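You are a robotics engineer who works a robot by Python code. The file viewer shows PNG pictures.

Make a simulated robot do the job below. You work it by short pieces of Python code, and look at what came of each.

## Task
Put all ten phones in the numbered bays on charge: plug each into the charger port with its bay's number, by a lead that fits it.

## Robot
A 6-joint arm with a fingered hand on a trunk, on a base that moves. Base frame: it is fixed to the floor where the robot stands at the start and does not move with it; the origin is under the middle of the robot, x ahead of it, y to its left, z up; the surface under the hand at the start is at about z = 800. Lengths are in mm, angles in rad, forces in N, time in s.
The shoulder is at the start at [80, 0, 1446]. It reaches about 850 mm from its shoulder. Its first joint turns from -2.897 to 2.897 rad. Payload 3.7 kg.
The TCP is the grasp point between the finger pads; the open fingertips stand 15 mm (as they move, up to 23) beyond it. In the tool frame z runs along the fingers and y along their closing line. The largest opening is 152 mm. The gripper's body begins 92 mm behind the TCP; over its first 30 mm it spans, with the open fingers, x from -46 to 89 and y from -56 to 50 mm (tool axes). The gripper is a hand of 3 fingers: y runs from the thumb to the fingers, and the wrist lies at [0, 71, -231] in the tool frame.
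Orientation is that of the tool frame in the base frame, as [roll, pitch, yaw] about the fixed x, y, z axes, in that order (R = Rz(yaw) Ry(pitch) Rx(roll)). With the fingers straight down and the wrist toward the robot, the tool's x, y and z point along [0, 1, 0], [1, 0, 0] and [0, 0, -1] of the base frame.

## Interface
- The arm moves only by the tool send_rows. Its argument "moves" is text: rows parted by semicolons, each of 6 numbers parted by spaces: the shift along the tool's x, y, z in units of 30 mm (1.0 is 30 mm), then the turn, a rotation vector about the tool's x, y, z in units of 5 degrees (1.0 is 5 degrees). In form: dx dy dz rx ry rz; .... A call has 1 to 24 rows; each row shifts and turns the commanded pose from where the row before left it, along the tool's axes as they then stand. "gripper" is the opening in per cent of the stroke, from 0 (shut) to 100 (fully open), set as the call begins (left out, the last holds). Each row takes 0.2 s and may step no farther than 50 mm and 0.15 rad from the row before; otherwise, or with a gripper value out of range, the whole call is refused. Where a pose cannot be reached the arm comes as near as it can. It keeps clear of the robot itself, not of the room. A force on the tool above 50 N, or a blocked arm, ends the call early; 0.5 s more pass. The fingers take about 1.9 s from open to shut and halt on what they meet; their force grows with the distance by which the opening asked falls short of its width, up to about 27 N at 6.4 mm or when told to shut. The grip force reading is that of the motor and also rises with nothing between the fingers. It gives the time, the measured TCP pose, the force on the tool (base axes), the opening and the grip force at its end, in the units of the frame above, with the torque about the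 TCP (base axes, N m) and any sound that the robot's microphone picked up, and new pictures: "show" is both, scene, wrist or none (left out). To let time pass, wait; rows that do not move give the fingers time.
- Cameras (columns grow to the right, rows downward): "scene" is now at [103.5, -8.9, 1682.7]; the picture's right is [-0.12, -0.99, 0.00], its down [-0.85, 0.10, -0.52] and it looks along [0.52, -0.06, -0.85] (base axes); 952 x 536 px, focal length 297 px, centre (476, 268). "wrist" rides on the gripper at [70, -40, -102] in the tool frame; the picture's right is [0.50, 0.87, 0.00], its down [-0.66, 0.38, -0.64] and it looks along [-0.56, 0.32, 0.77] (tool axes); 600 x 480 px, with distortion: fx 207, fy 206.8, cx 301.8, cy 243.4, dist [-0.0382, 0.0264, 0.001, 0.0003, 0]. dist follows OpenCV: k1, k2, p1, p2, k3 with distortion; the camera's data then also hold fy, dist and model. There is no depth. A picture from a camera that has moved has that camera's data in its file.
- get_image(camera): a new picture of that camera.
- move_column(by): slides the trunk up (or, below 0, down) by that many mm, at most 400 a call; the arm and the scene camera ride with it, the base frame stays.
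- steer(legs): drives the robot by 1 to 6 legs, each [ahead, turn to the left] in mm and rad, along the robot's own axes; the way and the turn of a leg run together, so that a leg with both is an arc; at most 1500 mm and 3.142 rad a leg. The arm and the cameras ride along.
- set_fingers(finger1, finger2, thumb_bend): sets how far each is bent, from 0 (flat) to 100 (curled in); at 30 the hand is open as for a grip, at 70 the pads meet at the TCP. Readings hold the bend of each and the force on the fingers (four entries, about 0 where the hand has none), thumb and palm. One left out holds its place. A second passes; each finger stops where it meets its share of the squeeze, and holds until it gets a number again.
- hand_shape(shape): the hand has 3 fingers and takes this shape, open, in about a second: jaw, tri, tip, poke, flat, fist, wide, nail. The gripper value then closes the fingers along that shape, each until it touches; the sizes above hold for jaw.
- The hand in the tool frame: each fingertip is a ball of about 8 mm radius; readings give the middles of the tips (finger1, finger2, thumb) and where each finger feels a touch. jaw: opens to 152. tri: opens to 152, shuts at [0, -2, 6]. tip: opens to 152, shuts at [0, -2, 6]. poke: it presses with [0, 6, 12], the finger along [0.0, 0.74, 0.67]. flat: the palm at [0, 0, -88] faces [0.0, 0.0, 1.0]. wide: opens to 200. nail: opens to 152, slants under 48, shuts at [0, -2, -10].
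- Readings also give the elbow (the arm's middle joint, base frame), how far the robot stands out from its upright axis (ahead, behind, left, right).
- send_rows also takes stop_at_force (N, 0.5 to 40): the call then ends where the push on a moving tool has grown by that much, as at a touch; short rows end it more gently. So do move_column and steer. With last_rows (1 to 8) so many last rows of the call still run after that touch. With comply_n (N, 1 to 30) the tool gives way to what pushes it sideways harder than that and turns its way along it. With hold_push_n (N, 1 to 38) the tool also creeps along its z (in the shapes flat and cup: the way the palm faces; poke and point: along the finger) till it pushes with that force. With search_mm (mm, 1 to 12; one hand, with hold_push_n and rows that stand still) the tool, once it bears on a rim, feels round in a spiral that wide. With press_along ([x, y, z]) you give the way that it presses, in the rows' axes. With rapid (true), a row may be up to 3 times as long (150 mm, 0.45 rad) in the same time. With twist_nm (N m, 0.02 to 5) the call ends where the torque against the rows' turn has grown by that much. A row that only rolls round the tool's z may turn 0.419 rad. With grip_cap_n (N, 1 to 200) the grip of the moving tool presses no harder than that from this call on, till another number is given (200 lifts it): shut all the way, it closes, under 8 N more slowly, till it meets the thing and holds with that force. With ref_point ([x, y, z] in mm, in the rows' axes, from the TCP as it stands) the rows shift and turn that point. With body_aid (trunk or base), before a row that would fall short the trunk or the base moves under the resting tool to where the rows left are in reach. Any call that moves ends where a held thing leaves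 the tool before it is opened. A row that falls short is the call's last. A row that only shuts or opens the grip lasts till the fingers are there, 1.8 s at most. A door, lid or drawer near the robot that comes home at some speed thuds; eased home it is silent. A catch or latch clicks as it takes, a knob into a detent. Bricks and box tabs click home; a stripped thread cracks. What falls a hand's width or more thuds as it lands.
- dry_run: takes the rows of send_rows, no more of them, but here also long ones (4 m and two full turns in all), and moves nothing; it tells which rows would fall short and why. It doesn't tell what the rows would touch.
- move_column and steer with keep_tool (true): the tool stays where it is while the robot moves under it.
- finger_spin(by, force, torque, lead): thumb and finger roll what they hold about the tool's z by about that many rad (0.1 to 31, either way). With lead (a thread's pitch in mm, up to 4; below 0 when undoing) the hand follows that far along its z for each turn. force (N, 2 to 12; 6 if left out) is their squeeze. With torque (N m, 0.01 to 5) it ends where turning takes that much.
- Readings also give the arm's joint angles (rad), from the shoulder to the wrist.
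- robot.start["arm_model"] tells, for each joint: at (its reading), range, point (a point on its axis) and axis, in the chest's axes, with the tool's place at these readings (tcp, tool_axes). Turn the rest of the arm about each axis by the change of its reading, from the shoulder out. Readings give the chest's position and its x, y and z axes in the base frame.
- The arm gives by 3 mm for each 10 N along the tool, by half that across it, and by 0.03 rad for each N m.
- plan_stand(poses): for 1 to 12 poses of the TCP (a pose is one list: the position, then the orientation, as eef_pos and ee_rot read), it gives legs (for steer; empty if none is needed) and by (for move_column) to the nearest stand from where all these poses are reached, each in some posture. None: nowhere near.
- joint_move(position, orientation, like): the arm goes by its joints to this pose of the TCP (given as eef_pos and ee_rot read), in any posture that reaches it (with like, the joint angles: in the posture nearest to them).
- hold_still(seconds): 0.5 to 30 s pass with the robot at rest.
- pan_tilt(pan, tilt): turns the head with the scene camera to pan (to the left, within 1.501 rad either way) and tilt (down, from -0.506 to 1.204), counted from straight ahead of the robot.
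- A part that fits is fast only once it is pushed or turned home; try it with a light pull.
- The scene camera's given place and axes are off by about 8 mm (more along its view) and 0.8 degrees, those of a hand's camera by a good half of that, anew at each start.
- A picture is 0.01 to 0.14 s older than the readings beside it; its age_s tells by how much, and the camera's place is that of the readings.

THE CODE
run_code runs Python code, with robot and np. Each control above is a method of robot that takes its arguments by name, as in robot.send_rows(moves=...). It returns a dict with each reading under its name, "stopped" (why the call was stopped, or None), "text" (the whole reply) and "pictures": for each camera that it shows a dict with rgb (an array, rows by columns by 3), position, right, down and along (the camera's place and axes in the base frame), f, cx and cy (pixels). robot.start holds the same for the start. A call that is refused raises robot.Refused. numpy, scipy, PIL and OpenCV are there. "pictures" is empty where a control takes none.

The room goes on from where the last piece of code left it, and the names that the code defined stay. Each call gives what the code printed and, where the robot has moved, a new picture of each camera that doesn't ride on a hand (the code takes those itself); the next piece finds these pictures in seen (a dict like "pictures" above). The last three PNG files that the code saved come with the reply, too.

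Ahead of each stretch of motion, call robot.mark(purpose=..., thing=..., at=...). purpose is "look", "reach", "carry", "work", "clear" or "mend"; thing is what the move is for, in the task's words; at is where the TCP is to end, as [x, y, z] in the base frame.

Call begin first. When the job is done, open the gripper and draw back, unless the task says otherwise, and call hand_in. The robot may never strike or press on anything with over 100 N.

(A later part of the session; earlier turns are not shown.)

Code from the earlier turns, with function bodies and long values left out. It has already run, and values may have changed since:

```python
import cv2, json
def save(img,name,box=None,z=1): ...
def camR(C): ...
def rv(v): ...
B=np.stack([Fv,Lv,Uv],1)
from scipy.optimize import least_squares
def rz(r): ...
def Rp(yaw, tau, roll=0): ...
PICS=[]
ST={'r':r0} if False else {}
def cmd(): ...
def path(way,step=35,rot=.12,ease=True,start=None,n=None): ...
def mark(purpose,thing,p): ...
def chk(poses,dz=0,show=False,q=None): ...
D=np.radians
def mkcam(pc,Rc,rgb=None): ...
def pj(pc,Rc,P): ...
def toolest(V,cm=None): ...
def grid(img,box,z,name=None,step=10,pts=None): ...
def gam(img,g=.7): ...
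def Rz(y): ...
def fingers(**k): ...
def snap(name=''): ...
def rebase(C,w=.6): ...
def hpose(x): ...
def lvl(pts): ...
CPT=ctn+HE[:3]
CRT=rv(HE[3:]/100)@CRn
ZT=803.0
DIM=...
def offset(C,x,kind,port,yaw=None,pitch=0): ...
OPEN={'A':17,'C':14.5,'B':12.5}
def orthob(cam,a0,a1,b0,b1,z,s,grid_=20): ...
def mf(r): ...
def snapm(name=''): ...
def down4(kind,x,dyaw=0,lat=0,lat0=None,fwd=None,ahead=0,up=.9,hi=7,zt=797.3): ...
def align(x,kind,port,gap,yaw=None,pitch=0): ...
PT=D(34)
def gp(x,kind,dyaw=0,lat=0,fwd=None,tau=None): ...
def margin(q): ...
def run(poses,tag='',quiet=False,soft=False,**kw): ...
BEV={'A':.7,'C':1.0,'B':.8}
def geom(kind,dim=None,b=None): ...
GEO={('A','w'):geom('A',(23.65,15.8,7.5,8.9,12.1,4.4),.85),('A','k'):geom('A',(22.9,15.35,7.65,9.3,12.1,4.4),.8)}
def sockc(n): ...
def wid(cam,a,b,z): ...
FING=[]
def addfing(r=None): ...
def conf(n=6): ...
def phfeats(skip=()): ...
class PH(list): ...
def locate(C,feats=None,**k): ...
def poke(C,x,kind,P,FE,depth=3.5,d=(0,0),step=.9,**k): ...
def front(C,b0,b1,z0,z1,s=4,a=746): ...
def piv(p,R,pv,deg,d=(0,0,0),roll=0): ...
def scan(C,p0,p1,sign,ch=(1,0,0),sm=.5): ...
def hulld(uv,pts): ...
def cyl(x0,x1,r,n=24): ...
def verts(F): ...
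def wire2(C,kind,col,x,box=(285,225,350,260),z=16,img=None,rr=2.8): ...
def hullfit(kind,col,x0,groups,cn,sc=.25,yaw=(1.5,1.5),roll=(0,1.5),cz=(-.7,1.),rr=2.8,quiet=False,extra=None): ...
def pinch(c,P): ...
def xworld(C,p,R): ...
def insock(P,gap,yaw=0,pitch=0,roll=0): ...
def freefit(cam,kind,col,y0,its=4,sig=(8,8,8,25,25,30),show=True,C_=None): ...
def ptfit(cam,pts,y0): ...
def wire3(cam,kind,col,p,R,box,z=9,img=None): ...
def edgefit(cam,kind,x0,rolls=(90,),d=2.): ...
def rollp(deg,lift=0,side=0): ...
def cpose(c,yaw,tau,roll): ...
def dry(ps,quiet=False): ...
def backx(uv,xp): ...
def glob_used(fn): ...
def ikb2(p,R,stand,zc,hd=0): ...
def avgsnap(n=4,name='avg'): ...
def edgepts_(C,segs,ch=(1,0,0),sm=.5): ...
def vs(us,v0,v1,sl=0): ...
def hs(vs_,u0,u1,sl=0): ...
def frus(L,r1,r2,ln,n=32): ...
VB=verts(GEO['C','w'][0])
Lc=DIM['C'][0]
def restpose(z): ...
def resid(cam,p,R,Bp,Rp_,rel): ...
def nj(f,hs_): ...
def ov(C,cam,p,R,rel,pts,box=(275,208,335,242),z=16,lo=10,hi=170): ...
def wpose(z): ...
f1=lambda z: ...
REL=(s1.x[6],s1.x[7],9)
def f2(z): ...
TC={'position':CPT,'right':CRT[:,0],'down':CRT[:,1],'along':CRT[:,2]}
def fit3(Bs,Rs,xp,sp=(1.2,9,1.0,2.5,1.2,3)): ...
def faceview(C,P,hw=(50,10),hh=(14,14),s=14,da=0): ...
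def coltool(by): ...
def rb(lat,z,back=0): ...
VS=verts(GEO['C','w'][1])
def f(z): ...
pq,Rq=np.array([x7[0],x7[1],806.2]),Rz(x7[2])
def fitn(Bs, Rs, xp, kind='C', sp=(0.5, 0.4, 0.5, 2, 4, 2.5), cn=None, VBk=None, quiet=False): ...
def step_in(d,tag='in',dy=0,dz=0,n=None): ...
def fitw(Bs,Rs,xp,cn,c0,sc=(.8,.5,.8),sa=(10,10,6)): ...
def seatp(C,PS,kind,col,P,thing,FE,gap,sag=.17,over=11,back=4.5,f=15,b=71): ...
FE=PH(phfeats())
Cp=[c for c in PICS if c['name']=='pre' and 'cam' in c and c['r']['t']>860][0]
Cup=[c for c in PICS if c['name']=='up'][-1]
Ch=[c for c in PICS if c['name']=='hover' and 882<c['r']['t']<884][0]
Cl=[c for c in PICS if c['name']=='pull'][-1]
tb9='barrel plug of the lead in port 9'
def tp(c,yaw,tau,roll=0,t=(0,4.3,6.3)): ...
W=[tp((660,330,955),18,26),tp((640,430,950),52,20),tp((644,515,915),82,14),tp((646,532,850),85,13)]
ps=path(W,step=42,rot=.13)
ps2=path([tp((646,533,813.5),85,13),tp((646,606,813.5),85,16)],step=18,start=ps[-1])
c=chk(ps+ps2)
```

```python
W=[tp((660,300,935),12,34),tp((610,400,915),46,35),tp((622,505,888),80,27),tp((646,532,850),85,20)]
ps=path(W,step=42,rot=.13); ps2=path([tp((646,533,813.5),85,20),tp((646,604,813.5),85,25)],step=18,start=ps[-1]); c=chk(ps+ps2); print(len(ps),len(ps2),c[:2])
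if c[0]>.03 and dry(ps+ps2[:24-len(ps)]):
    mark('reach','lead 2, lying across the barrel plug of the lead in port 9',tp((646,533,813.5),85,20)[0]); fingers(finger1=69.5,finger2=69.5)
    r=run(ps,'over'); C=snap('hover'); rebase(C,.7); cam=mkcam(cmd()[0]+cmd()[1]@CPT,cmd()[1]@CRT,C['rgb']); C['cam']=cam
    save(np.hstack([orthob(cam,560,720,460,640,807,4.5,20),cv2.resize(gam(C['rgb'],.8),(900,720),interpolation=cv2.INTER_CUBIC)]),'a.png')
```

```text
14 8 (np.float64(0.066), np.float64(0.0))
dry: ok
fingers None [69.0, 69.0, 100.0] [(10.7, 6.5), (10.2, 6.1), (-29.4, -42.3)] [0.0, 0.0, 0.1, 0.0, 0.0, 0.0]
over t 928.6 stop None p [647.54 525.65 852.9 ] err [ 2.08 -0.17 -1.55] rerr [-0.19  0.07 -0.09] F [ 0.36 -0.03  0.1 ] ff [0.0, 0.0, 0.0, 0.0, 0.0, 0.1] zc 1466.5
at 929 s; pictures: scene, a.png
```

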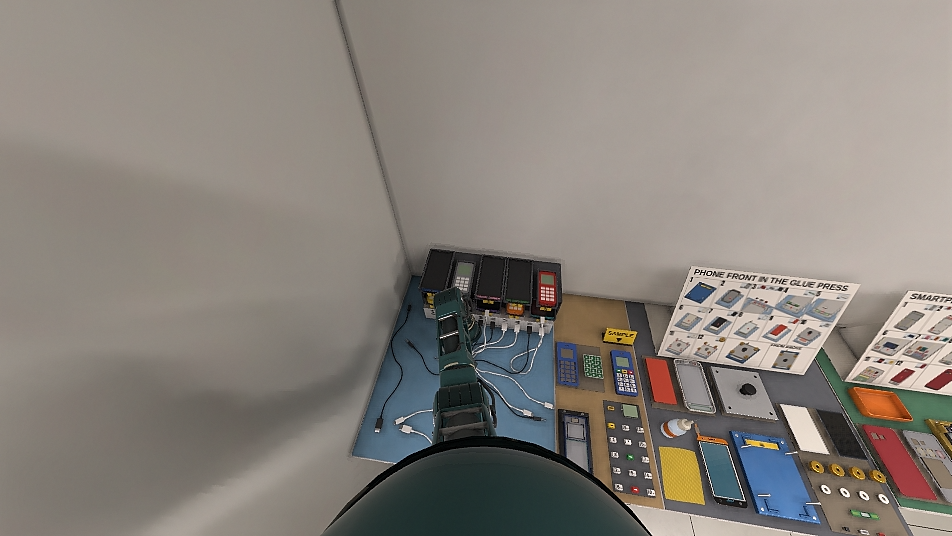

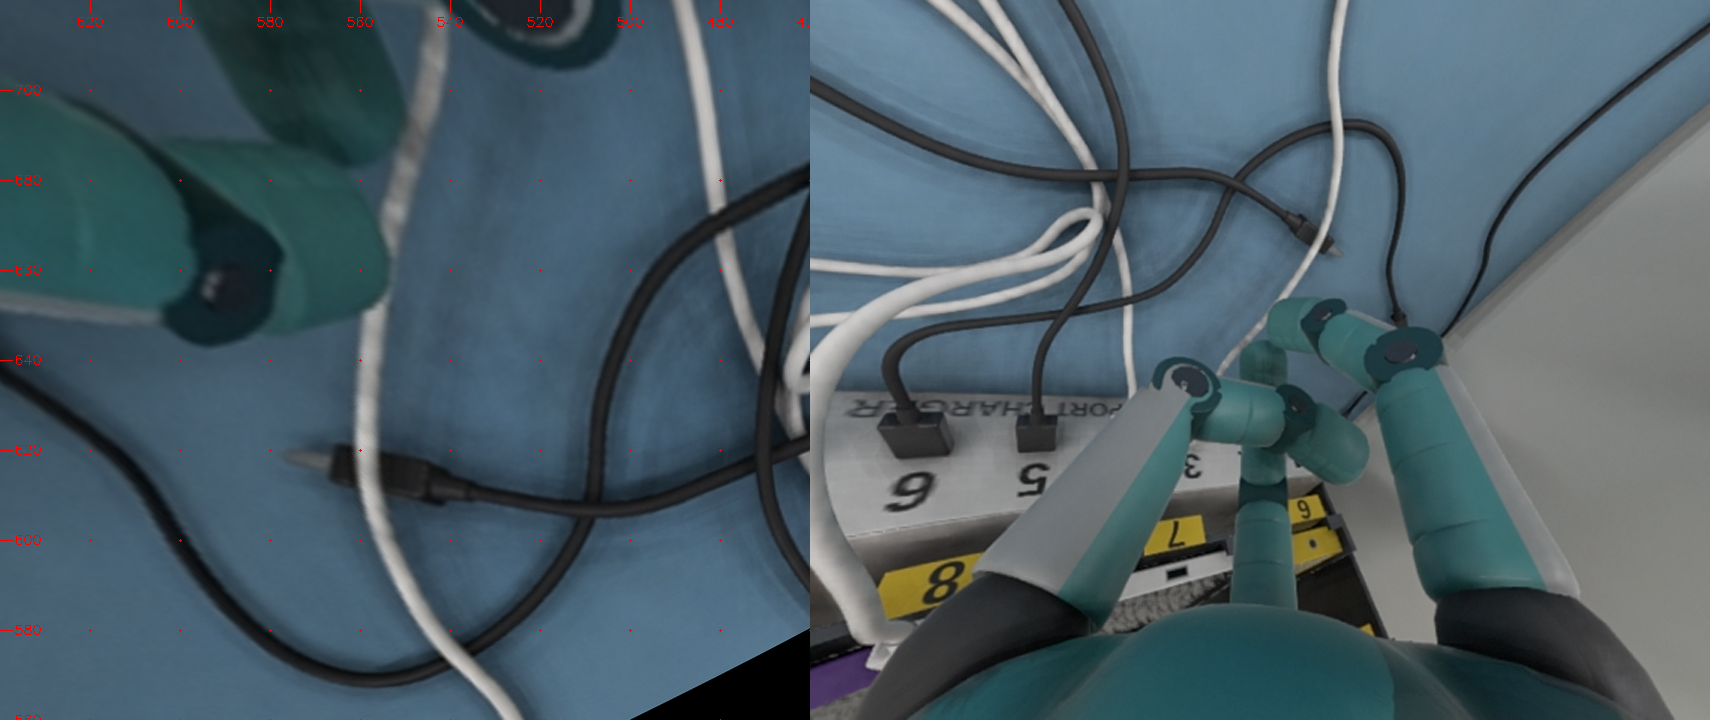

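```python
ps2=path([tp((646,534,822),85,20),tp((646,540,813.5),85,20),tp((647,606,813.5),85,25)],step=17)
mark('work','lead 2, lying across the barrel plug of the lead in port 9',ps2[-1][0]); r=run(ps2,'sweep',soft=True)
xb=np.array([616.5,566,D(82)]); G=gp(xb,'B',fwd=17); mark('reach',tb9,G[0]); p,R=cmd()
run([(p+[0,-6,9],R),(p+[-4,-16,20],R)],'up',quiet=True)
r=run(path([(G[0]+[0,0,34],G[1])],step=18,rot=.08),'hover',gripper=OPEN['B']); print(rz(r))
r=fingers(thumb_bend=100); C=snap('hover'); rebase(C,.8); cam=mkcam(cmd()[0]+cmd()[1]@CPT,cmd()[1]@CRT,C['rgb']); C['cam']=cam
save(np.hstack([grid(gam(C['rgb'],.65),(255,175,345,247),10),cv2.resize(gam(C['rgb'],.8),(900,720),interpolation=cv2.INTER_CUBIC)]),'a.png')
```

```text
sweep t 930.5 stop None p [646.66 599.89 817.2 ] err [ 0.23  0.43 -0.19] rerr [ 0.13  0.05 -0.14] F [-0.51  0.65  0.6 ] ff [0.1, 0.0, 0.0, 0.1, 0.0, 0.0] zc 1466.5
hover t 933.3 stop None p [614.44 550.36 832.3 ] err [0.3  1.19 2.7 ] rerr [ 0.13  0.04 -0.07] F [ 0.16 -0.12  0.2 ] ff [0.1, 0.0, 0.0, 0.0, 0.0, 0.0] zc 1467.1
[(17.6, -8.6), (17.9, -8.5), (17.7, -9.6)]
fingers None [71.0, 71.0, 98.0] [(17.6, -8.6), (17.9, -8.5), (-27.1, -36.0)] [0.1, 0.0, 0.0, 0.0, 0.0, 0.0]
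at 934 s; pictures: scene, a.png
```

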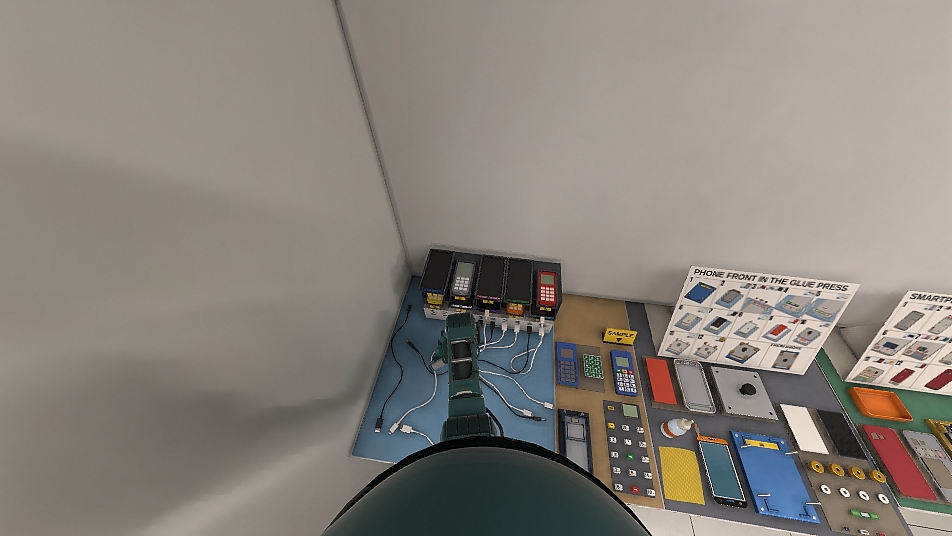

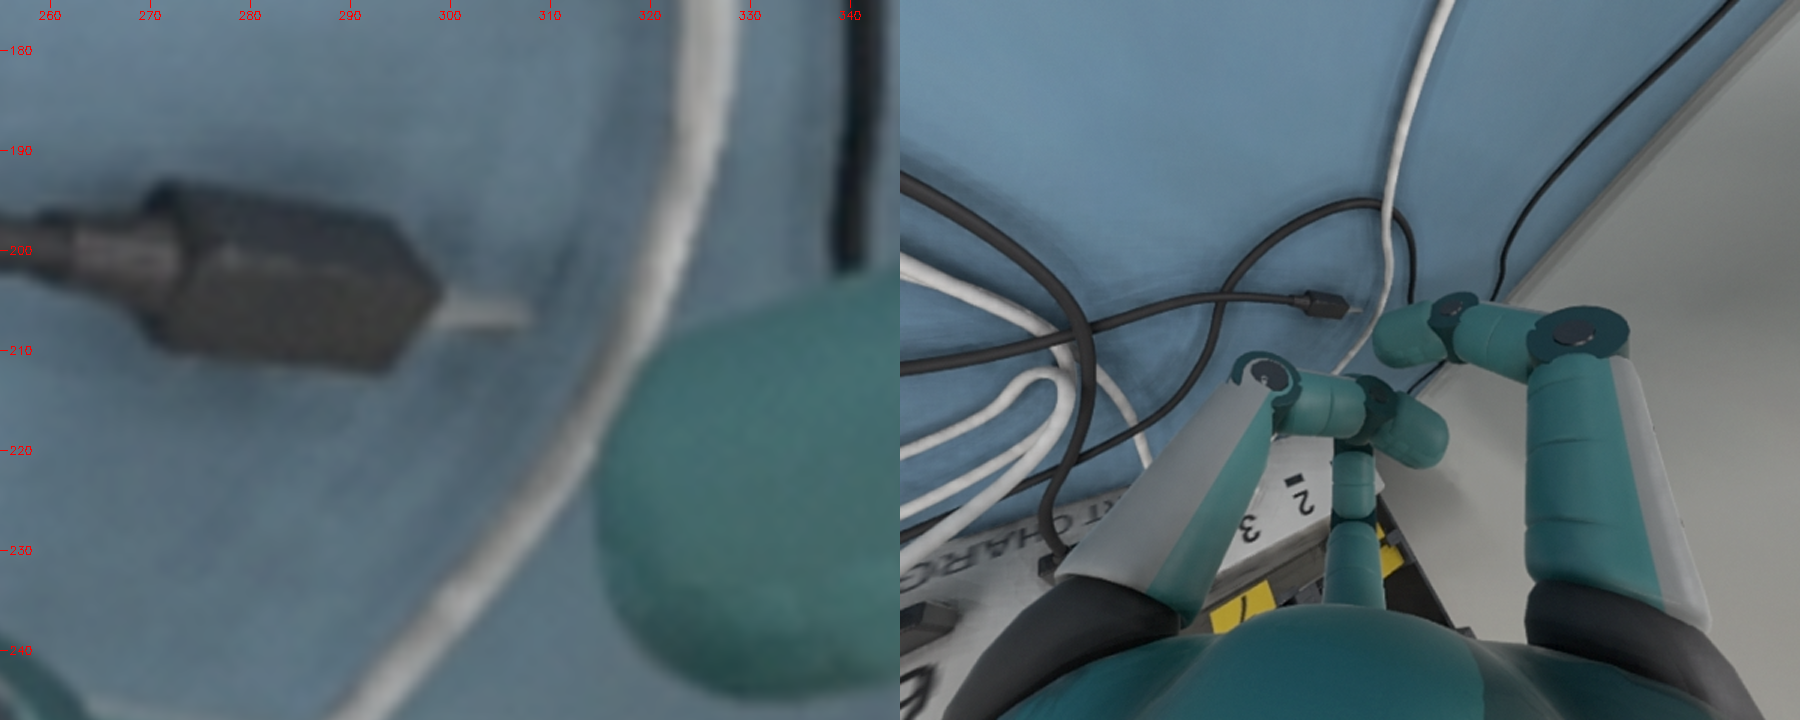

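```python
print(BEV, DIM['B'])
Cb1=[c for c in PICS if c['name']=='hover' and 928<c['r']['t']<929][0]
save(np.vstack([np.hstack([grid(gam(C['rgb'],.55),(255,185,315,220),14),grid(gam(Cb1['rgb'],.55),(305,135,365,170),14)]),np.hstack([grid(gam(Ch['rgb'],.55),(160,222,220,257),14),grid(gam(Ch['rgb'],.55),(130,222,190,257),14)])]),'a.png')
```

```text
{'A': 0.7, 'C': 1.0, 'B': 0.8} [20.2  8.6  7.9 12.   2.6  2.6]
at 934 s; pictures: a.png
```

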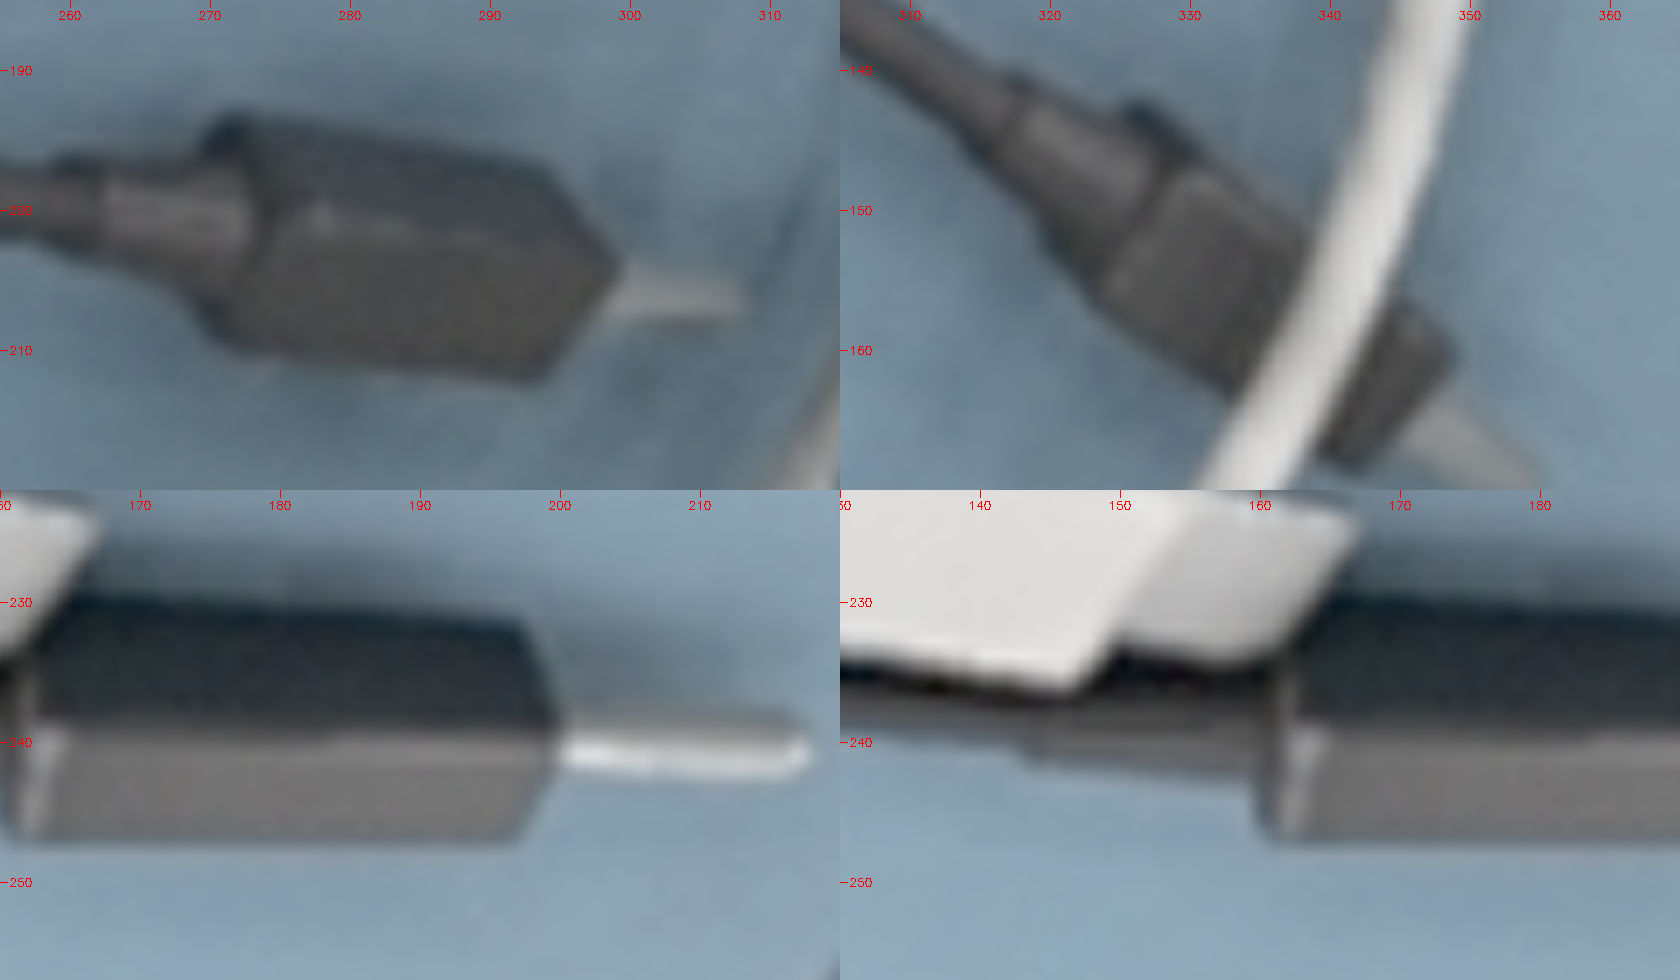

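```python
BL=(0,0,1)
def e_(C,segs,ch=BL): return edgepts_(C,segs,ch)
# scans run from inside (dark) to outside (bright) for the body
b4=np.vstack([e_(Ch,vs([168,174,180,186,192,196],232.5,227,.06)),e_(Ch,vs([164,170,176,182,188,194],244.5,250,0)),e_(Ch,hs([233,235,237],195,201.5,.33)),e_(Ch,hs([244,245.5],195.5,201,-.45)),e_(Ch,hs([244,245.5],162,157.5,.2))])
p4=np.vstack([e_(Ch,vs([203,207,211,215],244.5,240.5,.03),(1,0,0)),e_(Ch,vs([203,207,211,215],235.5,239,.02),(1,0,-.6)),e_(Ch,hs([240.5],220.5,215.5),(1,0,0))])
r4=e_(Ch,vs([145,150,155,158],239.5,244.5,.07)); i4=e_(Ch,vs([168,176,184,192],236,241,0),(1,0,0))
b9=np.vstack([e_(C,vs([275,279,283,287,291],196,191,.17)),e_(C,vs([274,278,282,286,290],207.5,213,.11)),e_(C,hs([199,201,202.5],293,299,.7)),e_(C,hs([209,210.5],293,299,-.7)),e_(C,hs([194.5,207.5],273,267.5,-.05))])
p9=np.vstack([e_(C,vs([301,303,305.5],202,206,.1),(1,0,-.6)),e_(C,vs([299.5,302,305],210,206,0),(1,0,-.6)),e_(C,hs([206.5],310.5,306),(1,0,-.6))])
r9=np.vstack([e_(C,vs([261,264,267],198.5,194,0)),e_(C,vs([260,263,266],201,206,.25))]); i9=e_(C,vs([277,282,287,292],198,203,.17),(1,0,-.6))
b9b=np.vstack([e_(Cb1,vs([327,330,333,336],157,162.5,.62)),e_(Cb1,vs([330,333,336],148,143,.85)),e_(Cb1,vs([345,346.5],163.5,168,-1.3))])
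def bgeo(d):
    G_=geom('B',(d[0],d[1],d[2],d[3],2*d[4],2*d[4]),d[7]); return verts(G_[0]),np.vstack([cyl(0,d[3]-.6,d[4]),cyl(d[3]-.01,d[3],d[4]-.6)]),frus(d[0],d[5],d[6],9)
def rest(z,V,Vp):
    R=Rz(D(z[2]))@rv([0,D(z[3]),0])@rv([D(z[4]),0,0]); return np.array([z[0],z[1],ZT-(np.vstack([V,Vp])@R.T)[:,2].min()]),R
def lined(cam,p,R,d,pts,sy):
    uv=pj(cam['position'],camR(cam),np.array([[0,sy*(d[1]/2-d[7]/2),d[2]/2-d[7]/2],[-d[0],sy*(d[1]/2-d[7]/2),d[2]/2-d[7]/2]])@R.T+p); t=uv[1]-uv[0]; t/=np.linalg.norm(t); return (pts-uv[0])@[t[1],-t[0]]
def hd(cam,V,p,R,pts): return hulld(pj(cam['position'],camR(cam),V@R.T+p),pts)
def f(z):
    d=z[10:18]; V,Vp,Vr=bgeo(d); A=rest(z[:5],V,Vp); Bq_=rest(z[5:10],V,Vp); c4=Ch['cam']; c9=C['cam']
    return np.r_[hd(c4,V,*A,b4)/.25,hd(c4,Vp,*A,p4)/.35,hd(c4,Vr,*A,r4)/.3,lined(c4,*A,d,i4,1)/.5,hd(c9,V,*Bq_,b9)/.25,hd(c9,Vp,*Bq_,p9)/.35,hd(c9,Vr,*Bq_,r9)/.3,lined(c9,*Bq_,d,i9,1)/.5,hd(Cb1['cam'],V,*Bq_,b9b)/.8,z[3]/.7,z[4]/1,z[8]/5,z[9]/3,(d[7]-.8)/.3,(d[1]-d[2])/.4]
z0=np.r_[490,250,-89,0,0,616.5,566,82,3,0,20.2,8.5,8.3,11.5,1.6,3.1,2.2,.8]
so=least_squares(f,z0,jac=nj(f,[.1,.1,.3,.3,.3]*2+[.05]*8),x_scale=[1,1,3,3,3]*2+[.5]*8,loss='soft_l1'); z=so.x; print(z.round(2)); print(np.sqrt(np.diag(np.linalg.inv(so.jac.T@so.jac))).round(2), np.abs(so.fun).mean())
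dB=z[10:18]; V,Vp,Vr=bgeo(dB)
def ovg(C,cam,p,R,Vs,pts,box,z=14,img=None):
    im=grid(gam(C['rgb'],.6) if img is None else img,box,z)
    for V_,c_ in zip(Vs,((255,0,0),(0,128,255),(255,255,0))):
        uv=(pj(cam['position'],camR(cam),V_@R.T+p)-box[:2])*z; cv2.polylines(im,[cv2.convexHull(uv.round().astype(np.int32))],True,c_,1)
    for q in pts: cv2.circle(im,tuple(((q-box[:2])*z).round().astype(int).tolist()),2,(0,255,0),-1)
    return im
save(np.vstack([ovg(Ch,Ch['cam'],*rest(z[:5],V,Vp),(V,Vp,Vr),np.vstack([b4,p4,r4,i4]),(140,222,224,257)),np.hstack([ovg(C,C['cam'],*rest(z[5:10],V,Vp),(V,Vp,Vr),np.vstack([b9,p9,r9,i9]),(256,185,312,220)),ovg(Cb1,Cb1['cam'],*rest(z[5:10],V,Vp),(V,Vp,Vr),b9b,(322,137,350,172))])]),'a.png'); zB=z
```

```text
[487.67 251.17 -90.98  -0.17   0.95 615.92 560.77  78.04   2.2   -2.08  21.22   8.3    8.22  14.12   1.1    3.24   2.21   0.48]
[0.34 0.15 0.85 0.71 1.32 0.2  0.24 0.7  1.   1.72 0.24 0.31 0.38 0.4  0.09 0.16 0.15 0.38] 0.8004017316122559
at 934 s; pictures: a.png
```

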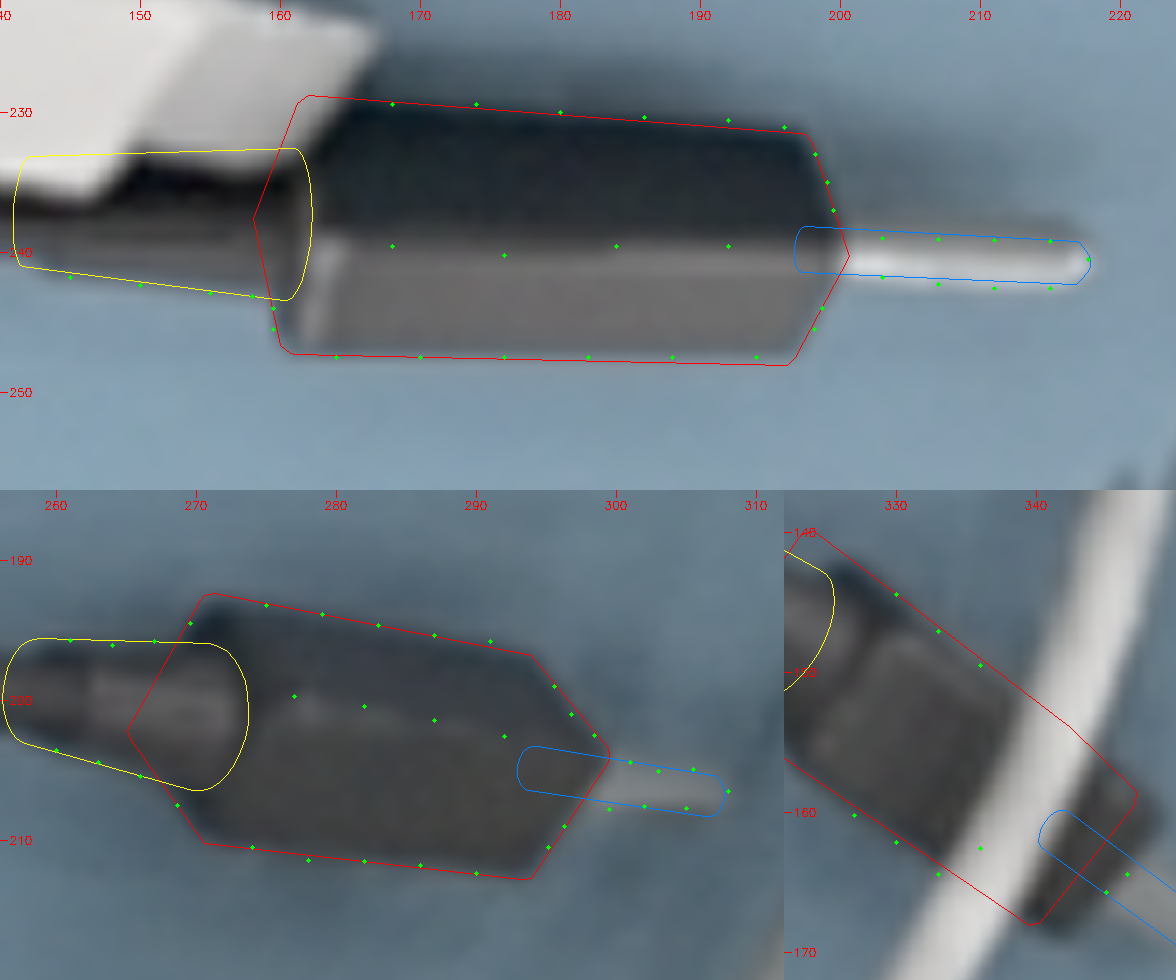

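```python
DIM['B']=np.array([21.2,8.3,8.2,14.,2.8,2.8]); BEV['B']=.6; GEO['B','k']=geom('B',DIM['B'],.6); dB=np.array([21.2,8.3,8.2,14,1.4,3.2,2.2,.6]); VSB=bgeo(dB); VSC=(VB,VS,frus(Lc,*REL))
xb=np.array([615.9,560.8,D(78)]); G=gp(xb,'B',fwd=19); mark('reach',tb9,G[0])
ok=down4('B',xb,0,0,None,19,up=1.6,zt=798.5); r=ST['r']; print(rz(r),r['finger forces'][:3],mf(r))
C=PICS[-1]; p,R=toolest(C); cam=mkcam(p+R@CPT,R@CRT,C['rgb']); C['cam']=cam; C['T']=(p,R); Cpre=C; print(p,G[0])
pq,Rq=np.array([xb[0],xb[1],807.1]),Rz(xb[2]); save(ovg(C,cam,pq,Rq,VSB,[],(275,215,355,265)),'a.png')
```

```text
Traceback (most recent call last):
  File "code513", line 1, in <module>
    DIM['B']=np.array([21.2,8.3,8.2,14.,2.8,2.8]); BEV['B']=.6; GEO['B','k']=geom('B',DIM['B'],.6); dB=np.array([21.2,8.3,8.2,14,1.4,3.2,2.2,.6]); VSB=bgeo(dB); VSC=(VB,VS,frus(Lc,*REL))
                                                                             ~~~~^^^^^^^^^^^^^^^^^
  File "code234", line 23, in geom
    L,W,Hh,l,w,h=dim or DIM[kind]; body=bevbox(np.array([-L/2,0,0]),np.array([L,W,Hh])/2,b or BEV[kind]); sh=bevbox(np.array([l/2-.5,0,0]),np.array([l+1,w,h])/2,{'A':.25,'C':.65,'B':.75}[kind])
                 ^^^^^^^^^^^^^^^^
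ValueError: The truth value of an array with more than one element is ambiguous. Use a.any() or a.all()
at 934 s; pictures: none, as the robot has not moved
```

```python
GEO['B','k']=geom('B',tuple(DIM['B']),.6); dB=np.array([21.2,8.3,8.2,14,1.4,3.2,2.2,.6]); VSB=bgeo(dB); VSC=(VB,VS,frus(Lc,*REL))
xb=np.array([615.9,560.8,D(78)]); G=gp(xb,'B',fwd=19); mark('reach',tb9,G[0])
ok=down4('B',xb,0,0,None,19,up=1.6,zt=798.5); r=ST['r']; print(rz(r),r['finger forces'][:3],mf(r))
C=PICS[-1]; p,R=toolest(C); cam=mkcam(p+R@CPT,R@CRT,C['rgb']); C['cam']=cam; C['T']=(p,R); Cpre=C; print(p,G[0])
pq,Rq=np.array([xb[0],xb[1],807.1]),Rz(xb[2]); save(ovg(C,cam,pq,Rq,VSB,[],(275,215,355,265)),'a.png')
```

```text
{'a touch in row 3; it went on from row 7': ''}
touch t 937.8 stop None p [613.02 542.48 798.7 ] err [1.07 0.26 2.4 ] rerr [ 0.15 -0.15 -0.31] F [-0.52  0.15 -0.3 ] ff [0.0, 0.0, 0.0, 0.0, 0.0, 0.0] zc 1467.1
z 798.6 ok True []
[(17.6, -8.6), (17.4, -9.5), (-29.3, -41.3)] [0.0, 0.0, 0.0] [-0.52  0.15 -0.3 ]
[613.51 542.05 798.65] [611.95 542.22 795.6 ]
at 938 s; pictures: scene, b.png, a.png
```

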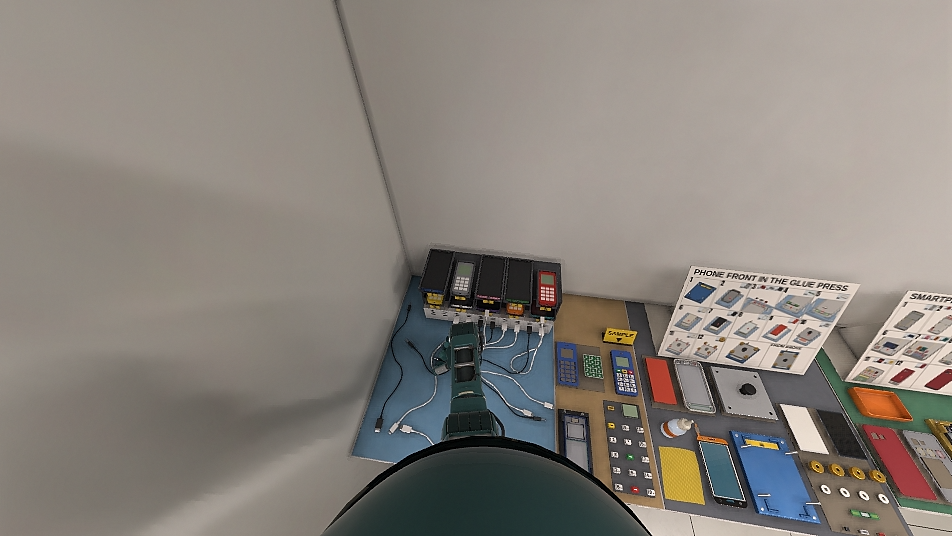

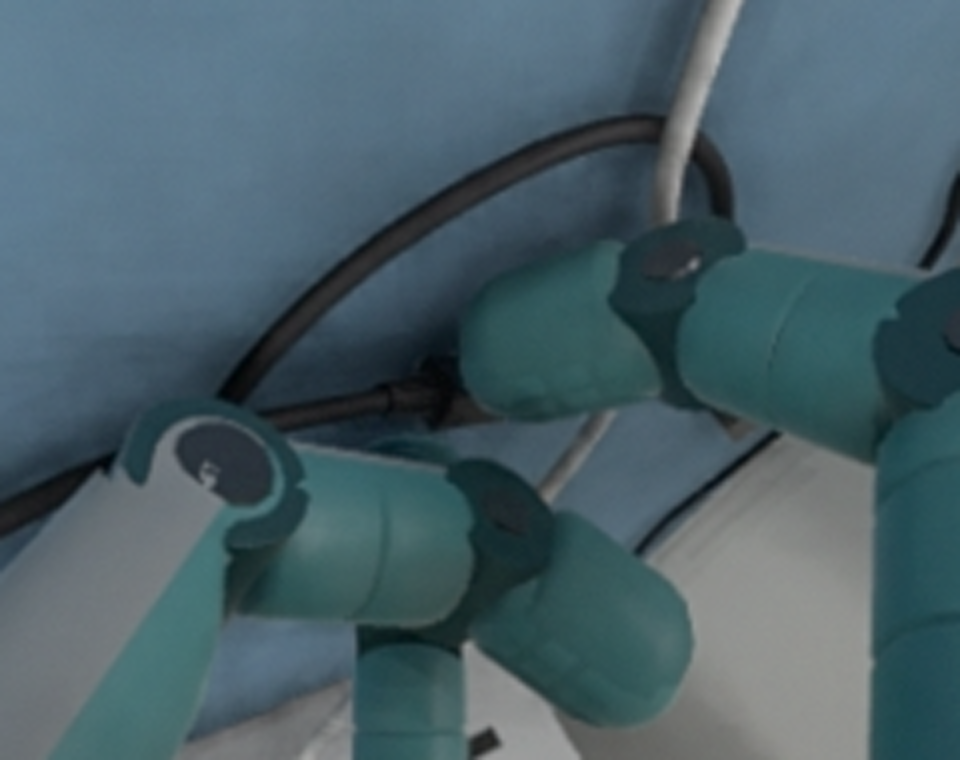

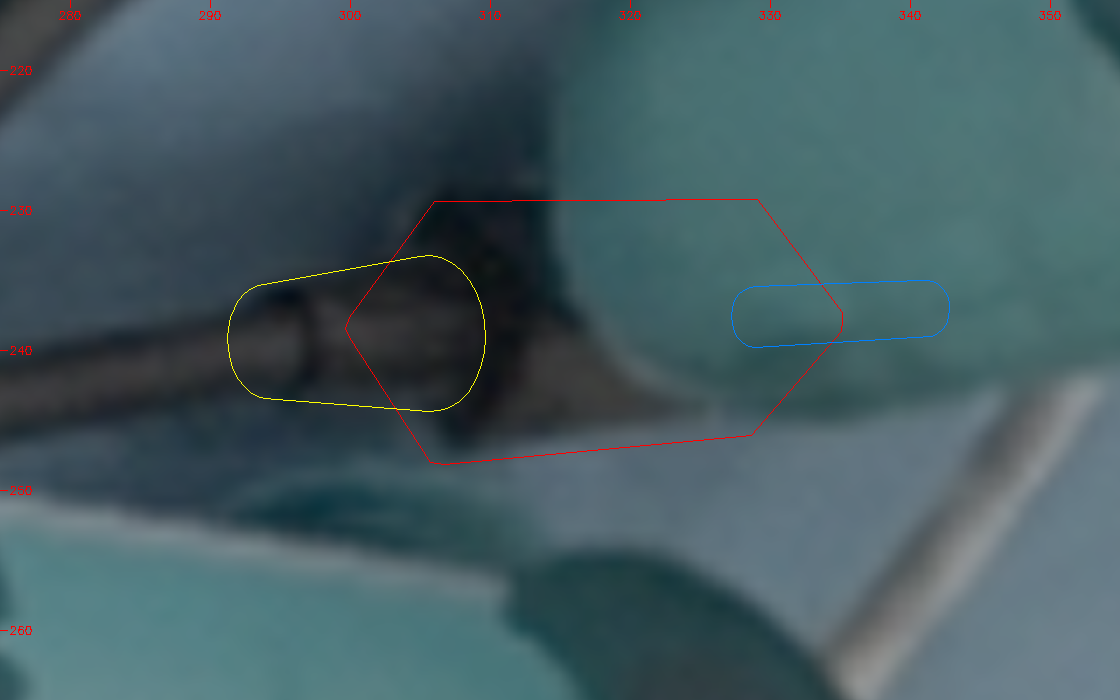

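```python
xpre=xworld(Cpre,pq,Rq); print('pre',xpre)
r=fingers(finger1=100,finger2=100); FING.clear(); print(lvl(r['fingertips'][:2]),lvl(r.get('touch') or []),mf(r))
Cg=snapm('grip'); pg,Rgg=toolest(Cg); Cg['T']=(pg,Rgg); print(pg)
if min(r['finger forces'][:2])>3:
    ST['cmd']=(B@pg,B@Rgg); mark('carry',tb9,align(xpre,'B',sockc(9),14)[0])
    r=run(path([(pg+[0,0,10],Rgg),(pg+[-3,-6,30],Rp(D(74),PT))],step=11),'lift'); addfing(r); print(lvl(r['fingertips'][:2]),lvl(r.get('touch') or []))
    C=snap('lift')
    save(np.vstack([ovg(c,TC,*hpose(xpre),VSB,[],(275,222,355,258),img=gam(c['rgb'],.5)) for c in (Cpre,Cg,C)]),'a.png')
```

```text
pre [19.39  1.62  7.06  0.28 -4.19  0.18]
fingers None [73.0, 73.0, 100.0] [(14.8, -9.9), (14.3, -11.0), (-28.9, -42.0)] [15.2, 15.2, 0.1, 0.0, 0.0, 0.1]
[array([ 2. , 12.5, 12.6]), array([  1.1, -12.1,  13.3])] [array([5.2, 5.7, 6.9]), array([ 5.6, -4.2,  6.3])] [0.1  0.16 0.25]
[613.45 542.16 798.59]
lift t 942.6 stop None p [609.35 534.45 829.4 ] err [-1.1  -1.71  0.81] rerr [-0.14  0.1   0.31] F [-0.26 -0.18 -0.6 ] ff [15.2, 15.2, 0.1, 0.0, 0.0, 0.1] zc 1466.4
[array([ 2. , 12.5, 12.6]), array([  1.1, -12.1,  13.3])] [array([4.8, 4.2, 6.7]), array([ 5.7, -4.1,  6.1])]
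at 943 s; pictures: scene, a.png
```

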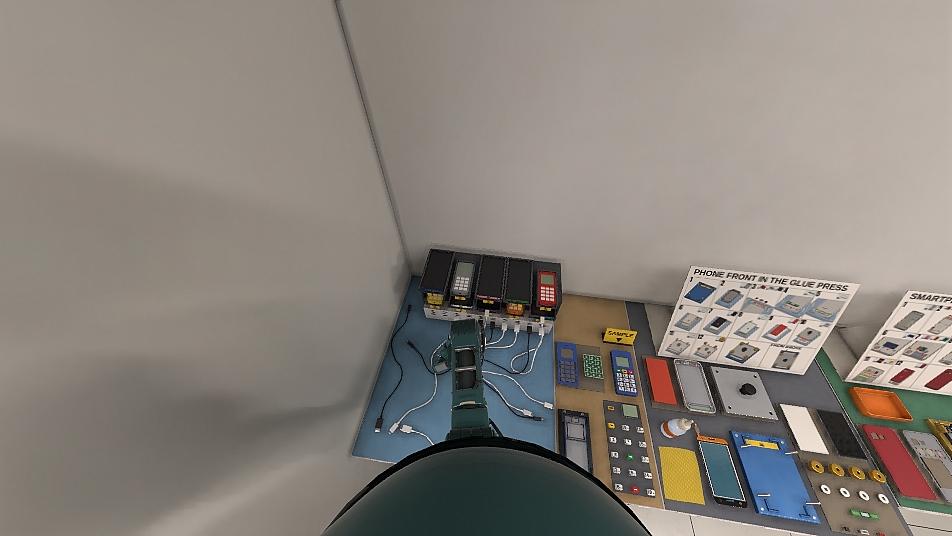

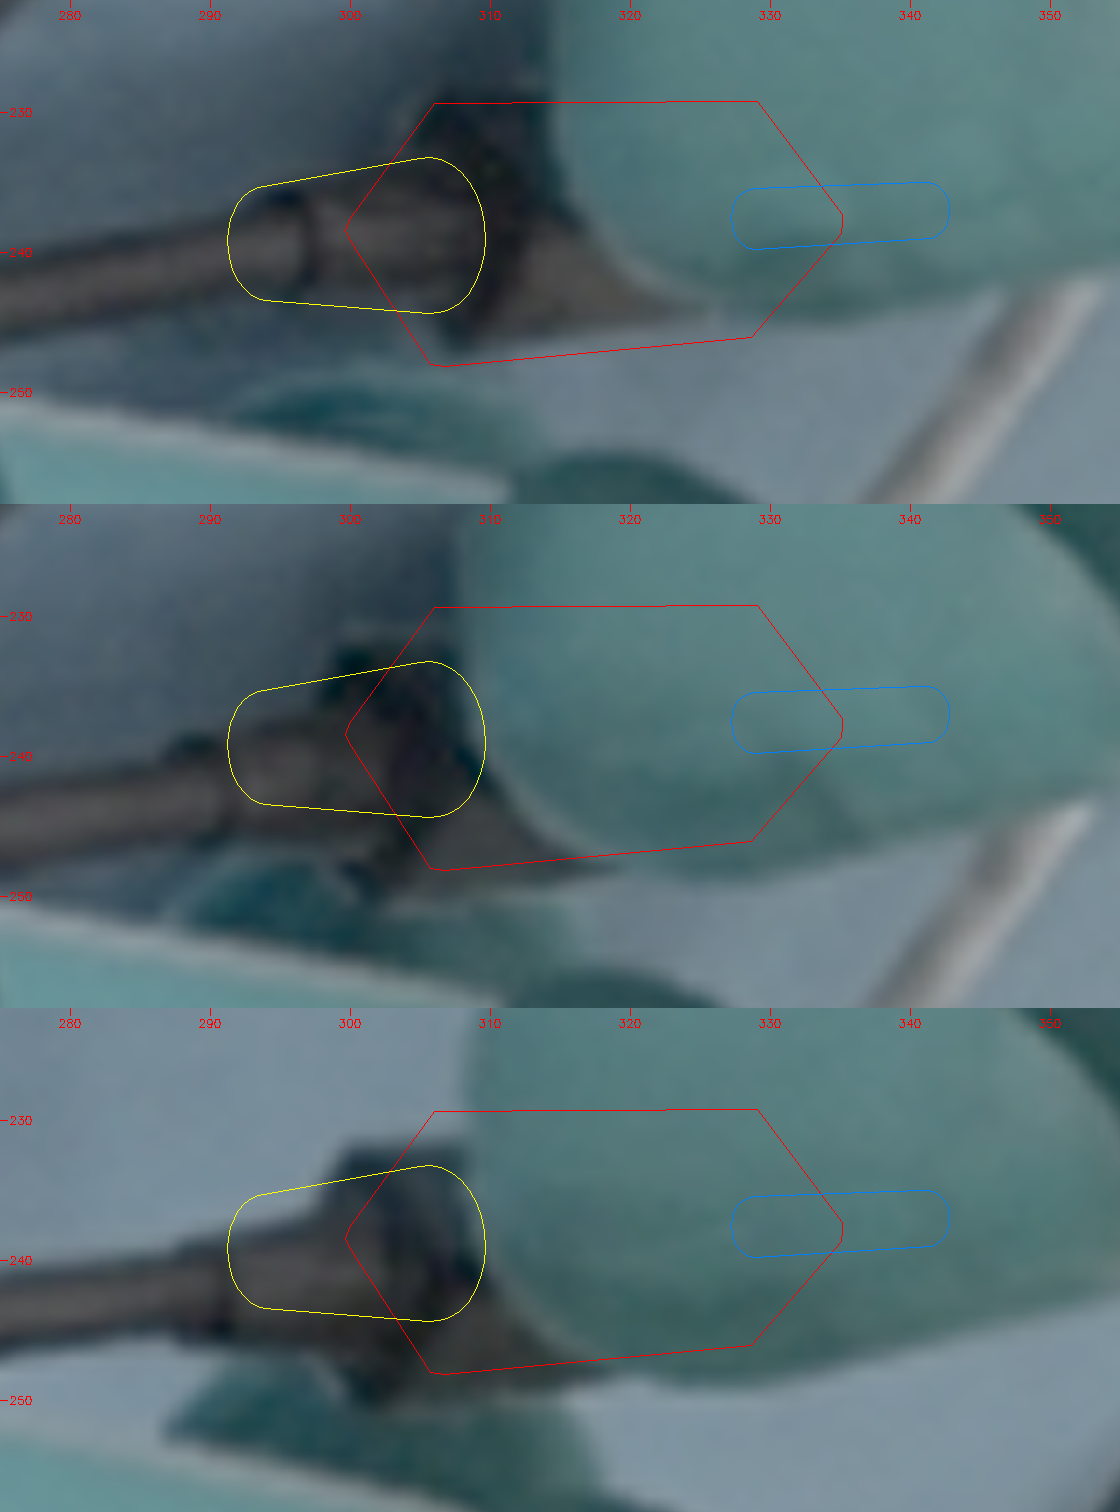

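```python
x=np.array([16.8,.3,7.1,.3,-4.2,0]); kind='B'; col='k'; P=sockc(9); T1=align(x,'B',P,13); Clift=C
rebase(C,.5); ps=path([((585,490,872),Rp(D(58),PT)),((570,415,898),Rp(D(30),PT)),((610,356,902),Rp(D(6),PT)),(T1[0]+[-30,0,0],Rp(D(1),PT)),T1],step=30,rot=.125); c=chk(ps+[align(x,'B',P,-13)]); print(len(ps),c[:2])
if c[0]>.04 and dry(ps):
    mark('carry',tb9,T1[0]); r=run(ps,'carry'); addfing(r); print(lvl(r['touch']),lvl(r['fingertips'][:2]))
    C=snap('pre'); locate(C,FE); offset(C,x,'B',P)
    save(np.hstack([ovg(C,TC,*hpose(x),VSB,[],(280,215,350,265),z=12),cv2.resize(gam(C['rgb'],.8),(750,600),interpolation=cv2.INTER_CUBIC)]),'a.png')
```

```text
15 (np.float64(0.175), np.float64(0.0))
dry: ok
carry t 946.0 stop None p [704.3  345.29 902.4 ] err [ 0.32 -1.    1.01] rerr [-0.19  0.25  0.23] F [ 0.4  -0.31 -0.5 ] ff [15.2, 15.2, 0.0, 0.0, 0.1, 0.1] zc 1466.4
[array([5.1, 5.3, 6.9]), array([ 5.7, -4.6,  6.9])] [array([ 2. , 12.5, 12.6]), array([  1.1, -12.1,  13.3])]
locate2 [-0.14 -0.04  0.65  0.08  0.07  0.13] sd [0.06 0.05 0.05] med 0.23 [('L3', 26), ('S3', 6), ('L4', 17), ('L5', 17), ('S5', 16), ('L8', 28), ('D5', 19), ('D6', 51), ('D7', 33), ('D8', 54), ('D9', 52)]
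tip-port (fwd,left,up) [-12.77   0.16   1.31] angle (roll,-pitch,yaw) [-0.07  0.21  0.29]
at 946 s; pictures: scene, a.png
```

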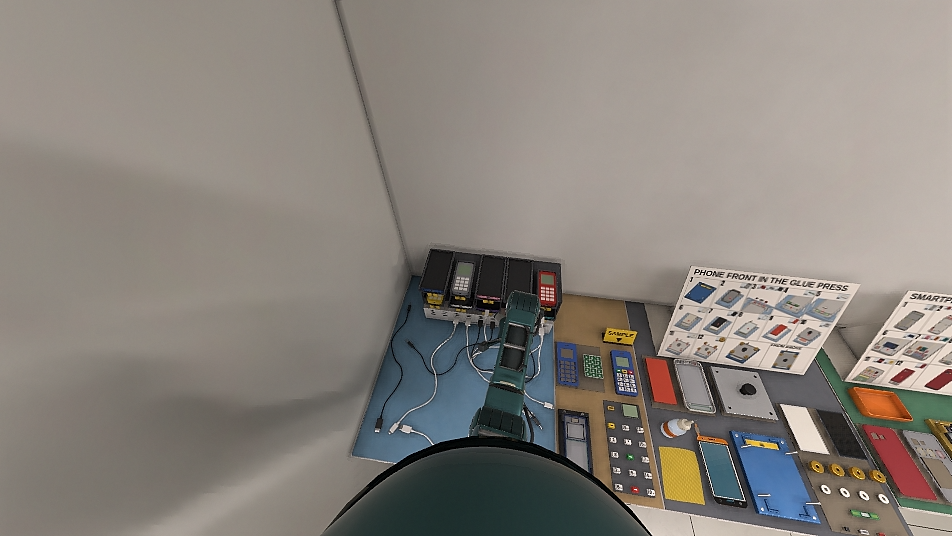

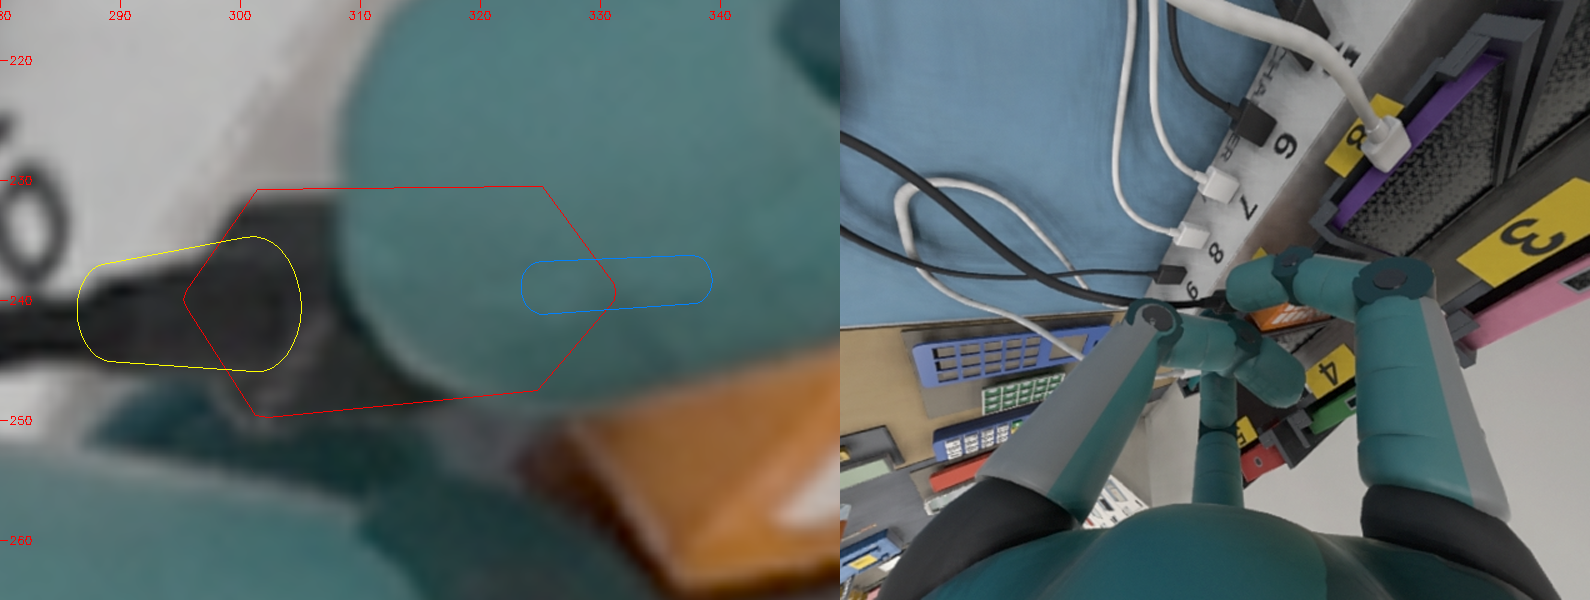

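```python
def stack(C,n=5):
    Ca=avgsnap(n); Cc=dict(C); Cc['rgb']=(Ca['rgbs']*n+C['rgb'])/(n+1); return Cc
Cc=stack(C)
save(np.vstack([grid(gam(Cc['rgb'].astype(np.uint8),.55),(278,226,328,256),20),grid(gam(Clift['rgb'],.55),(278,226,328,256),20)]),'a.png'); print(conf())
```

```text
noise 1.0842477938254813
(array([5.33, 0.2 , 6.65]), np.float64(0.165))
at 946 s; pictures: a.png
```

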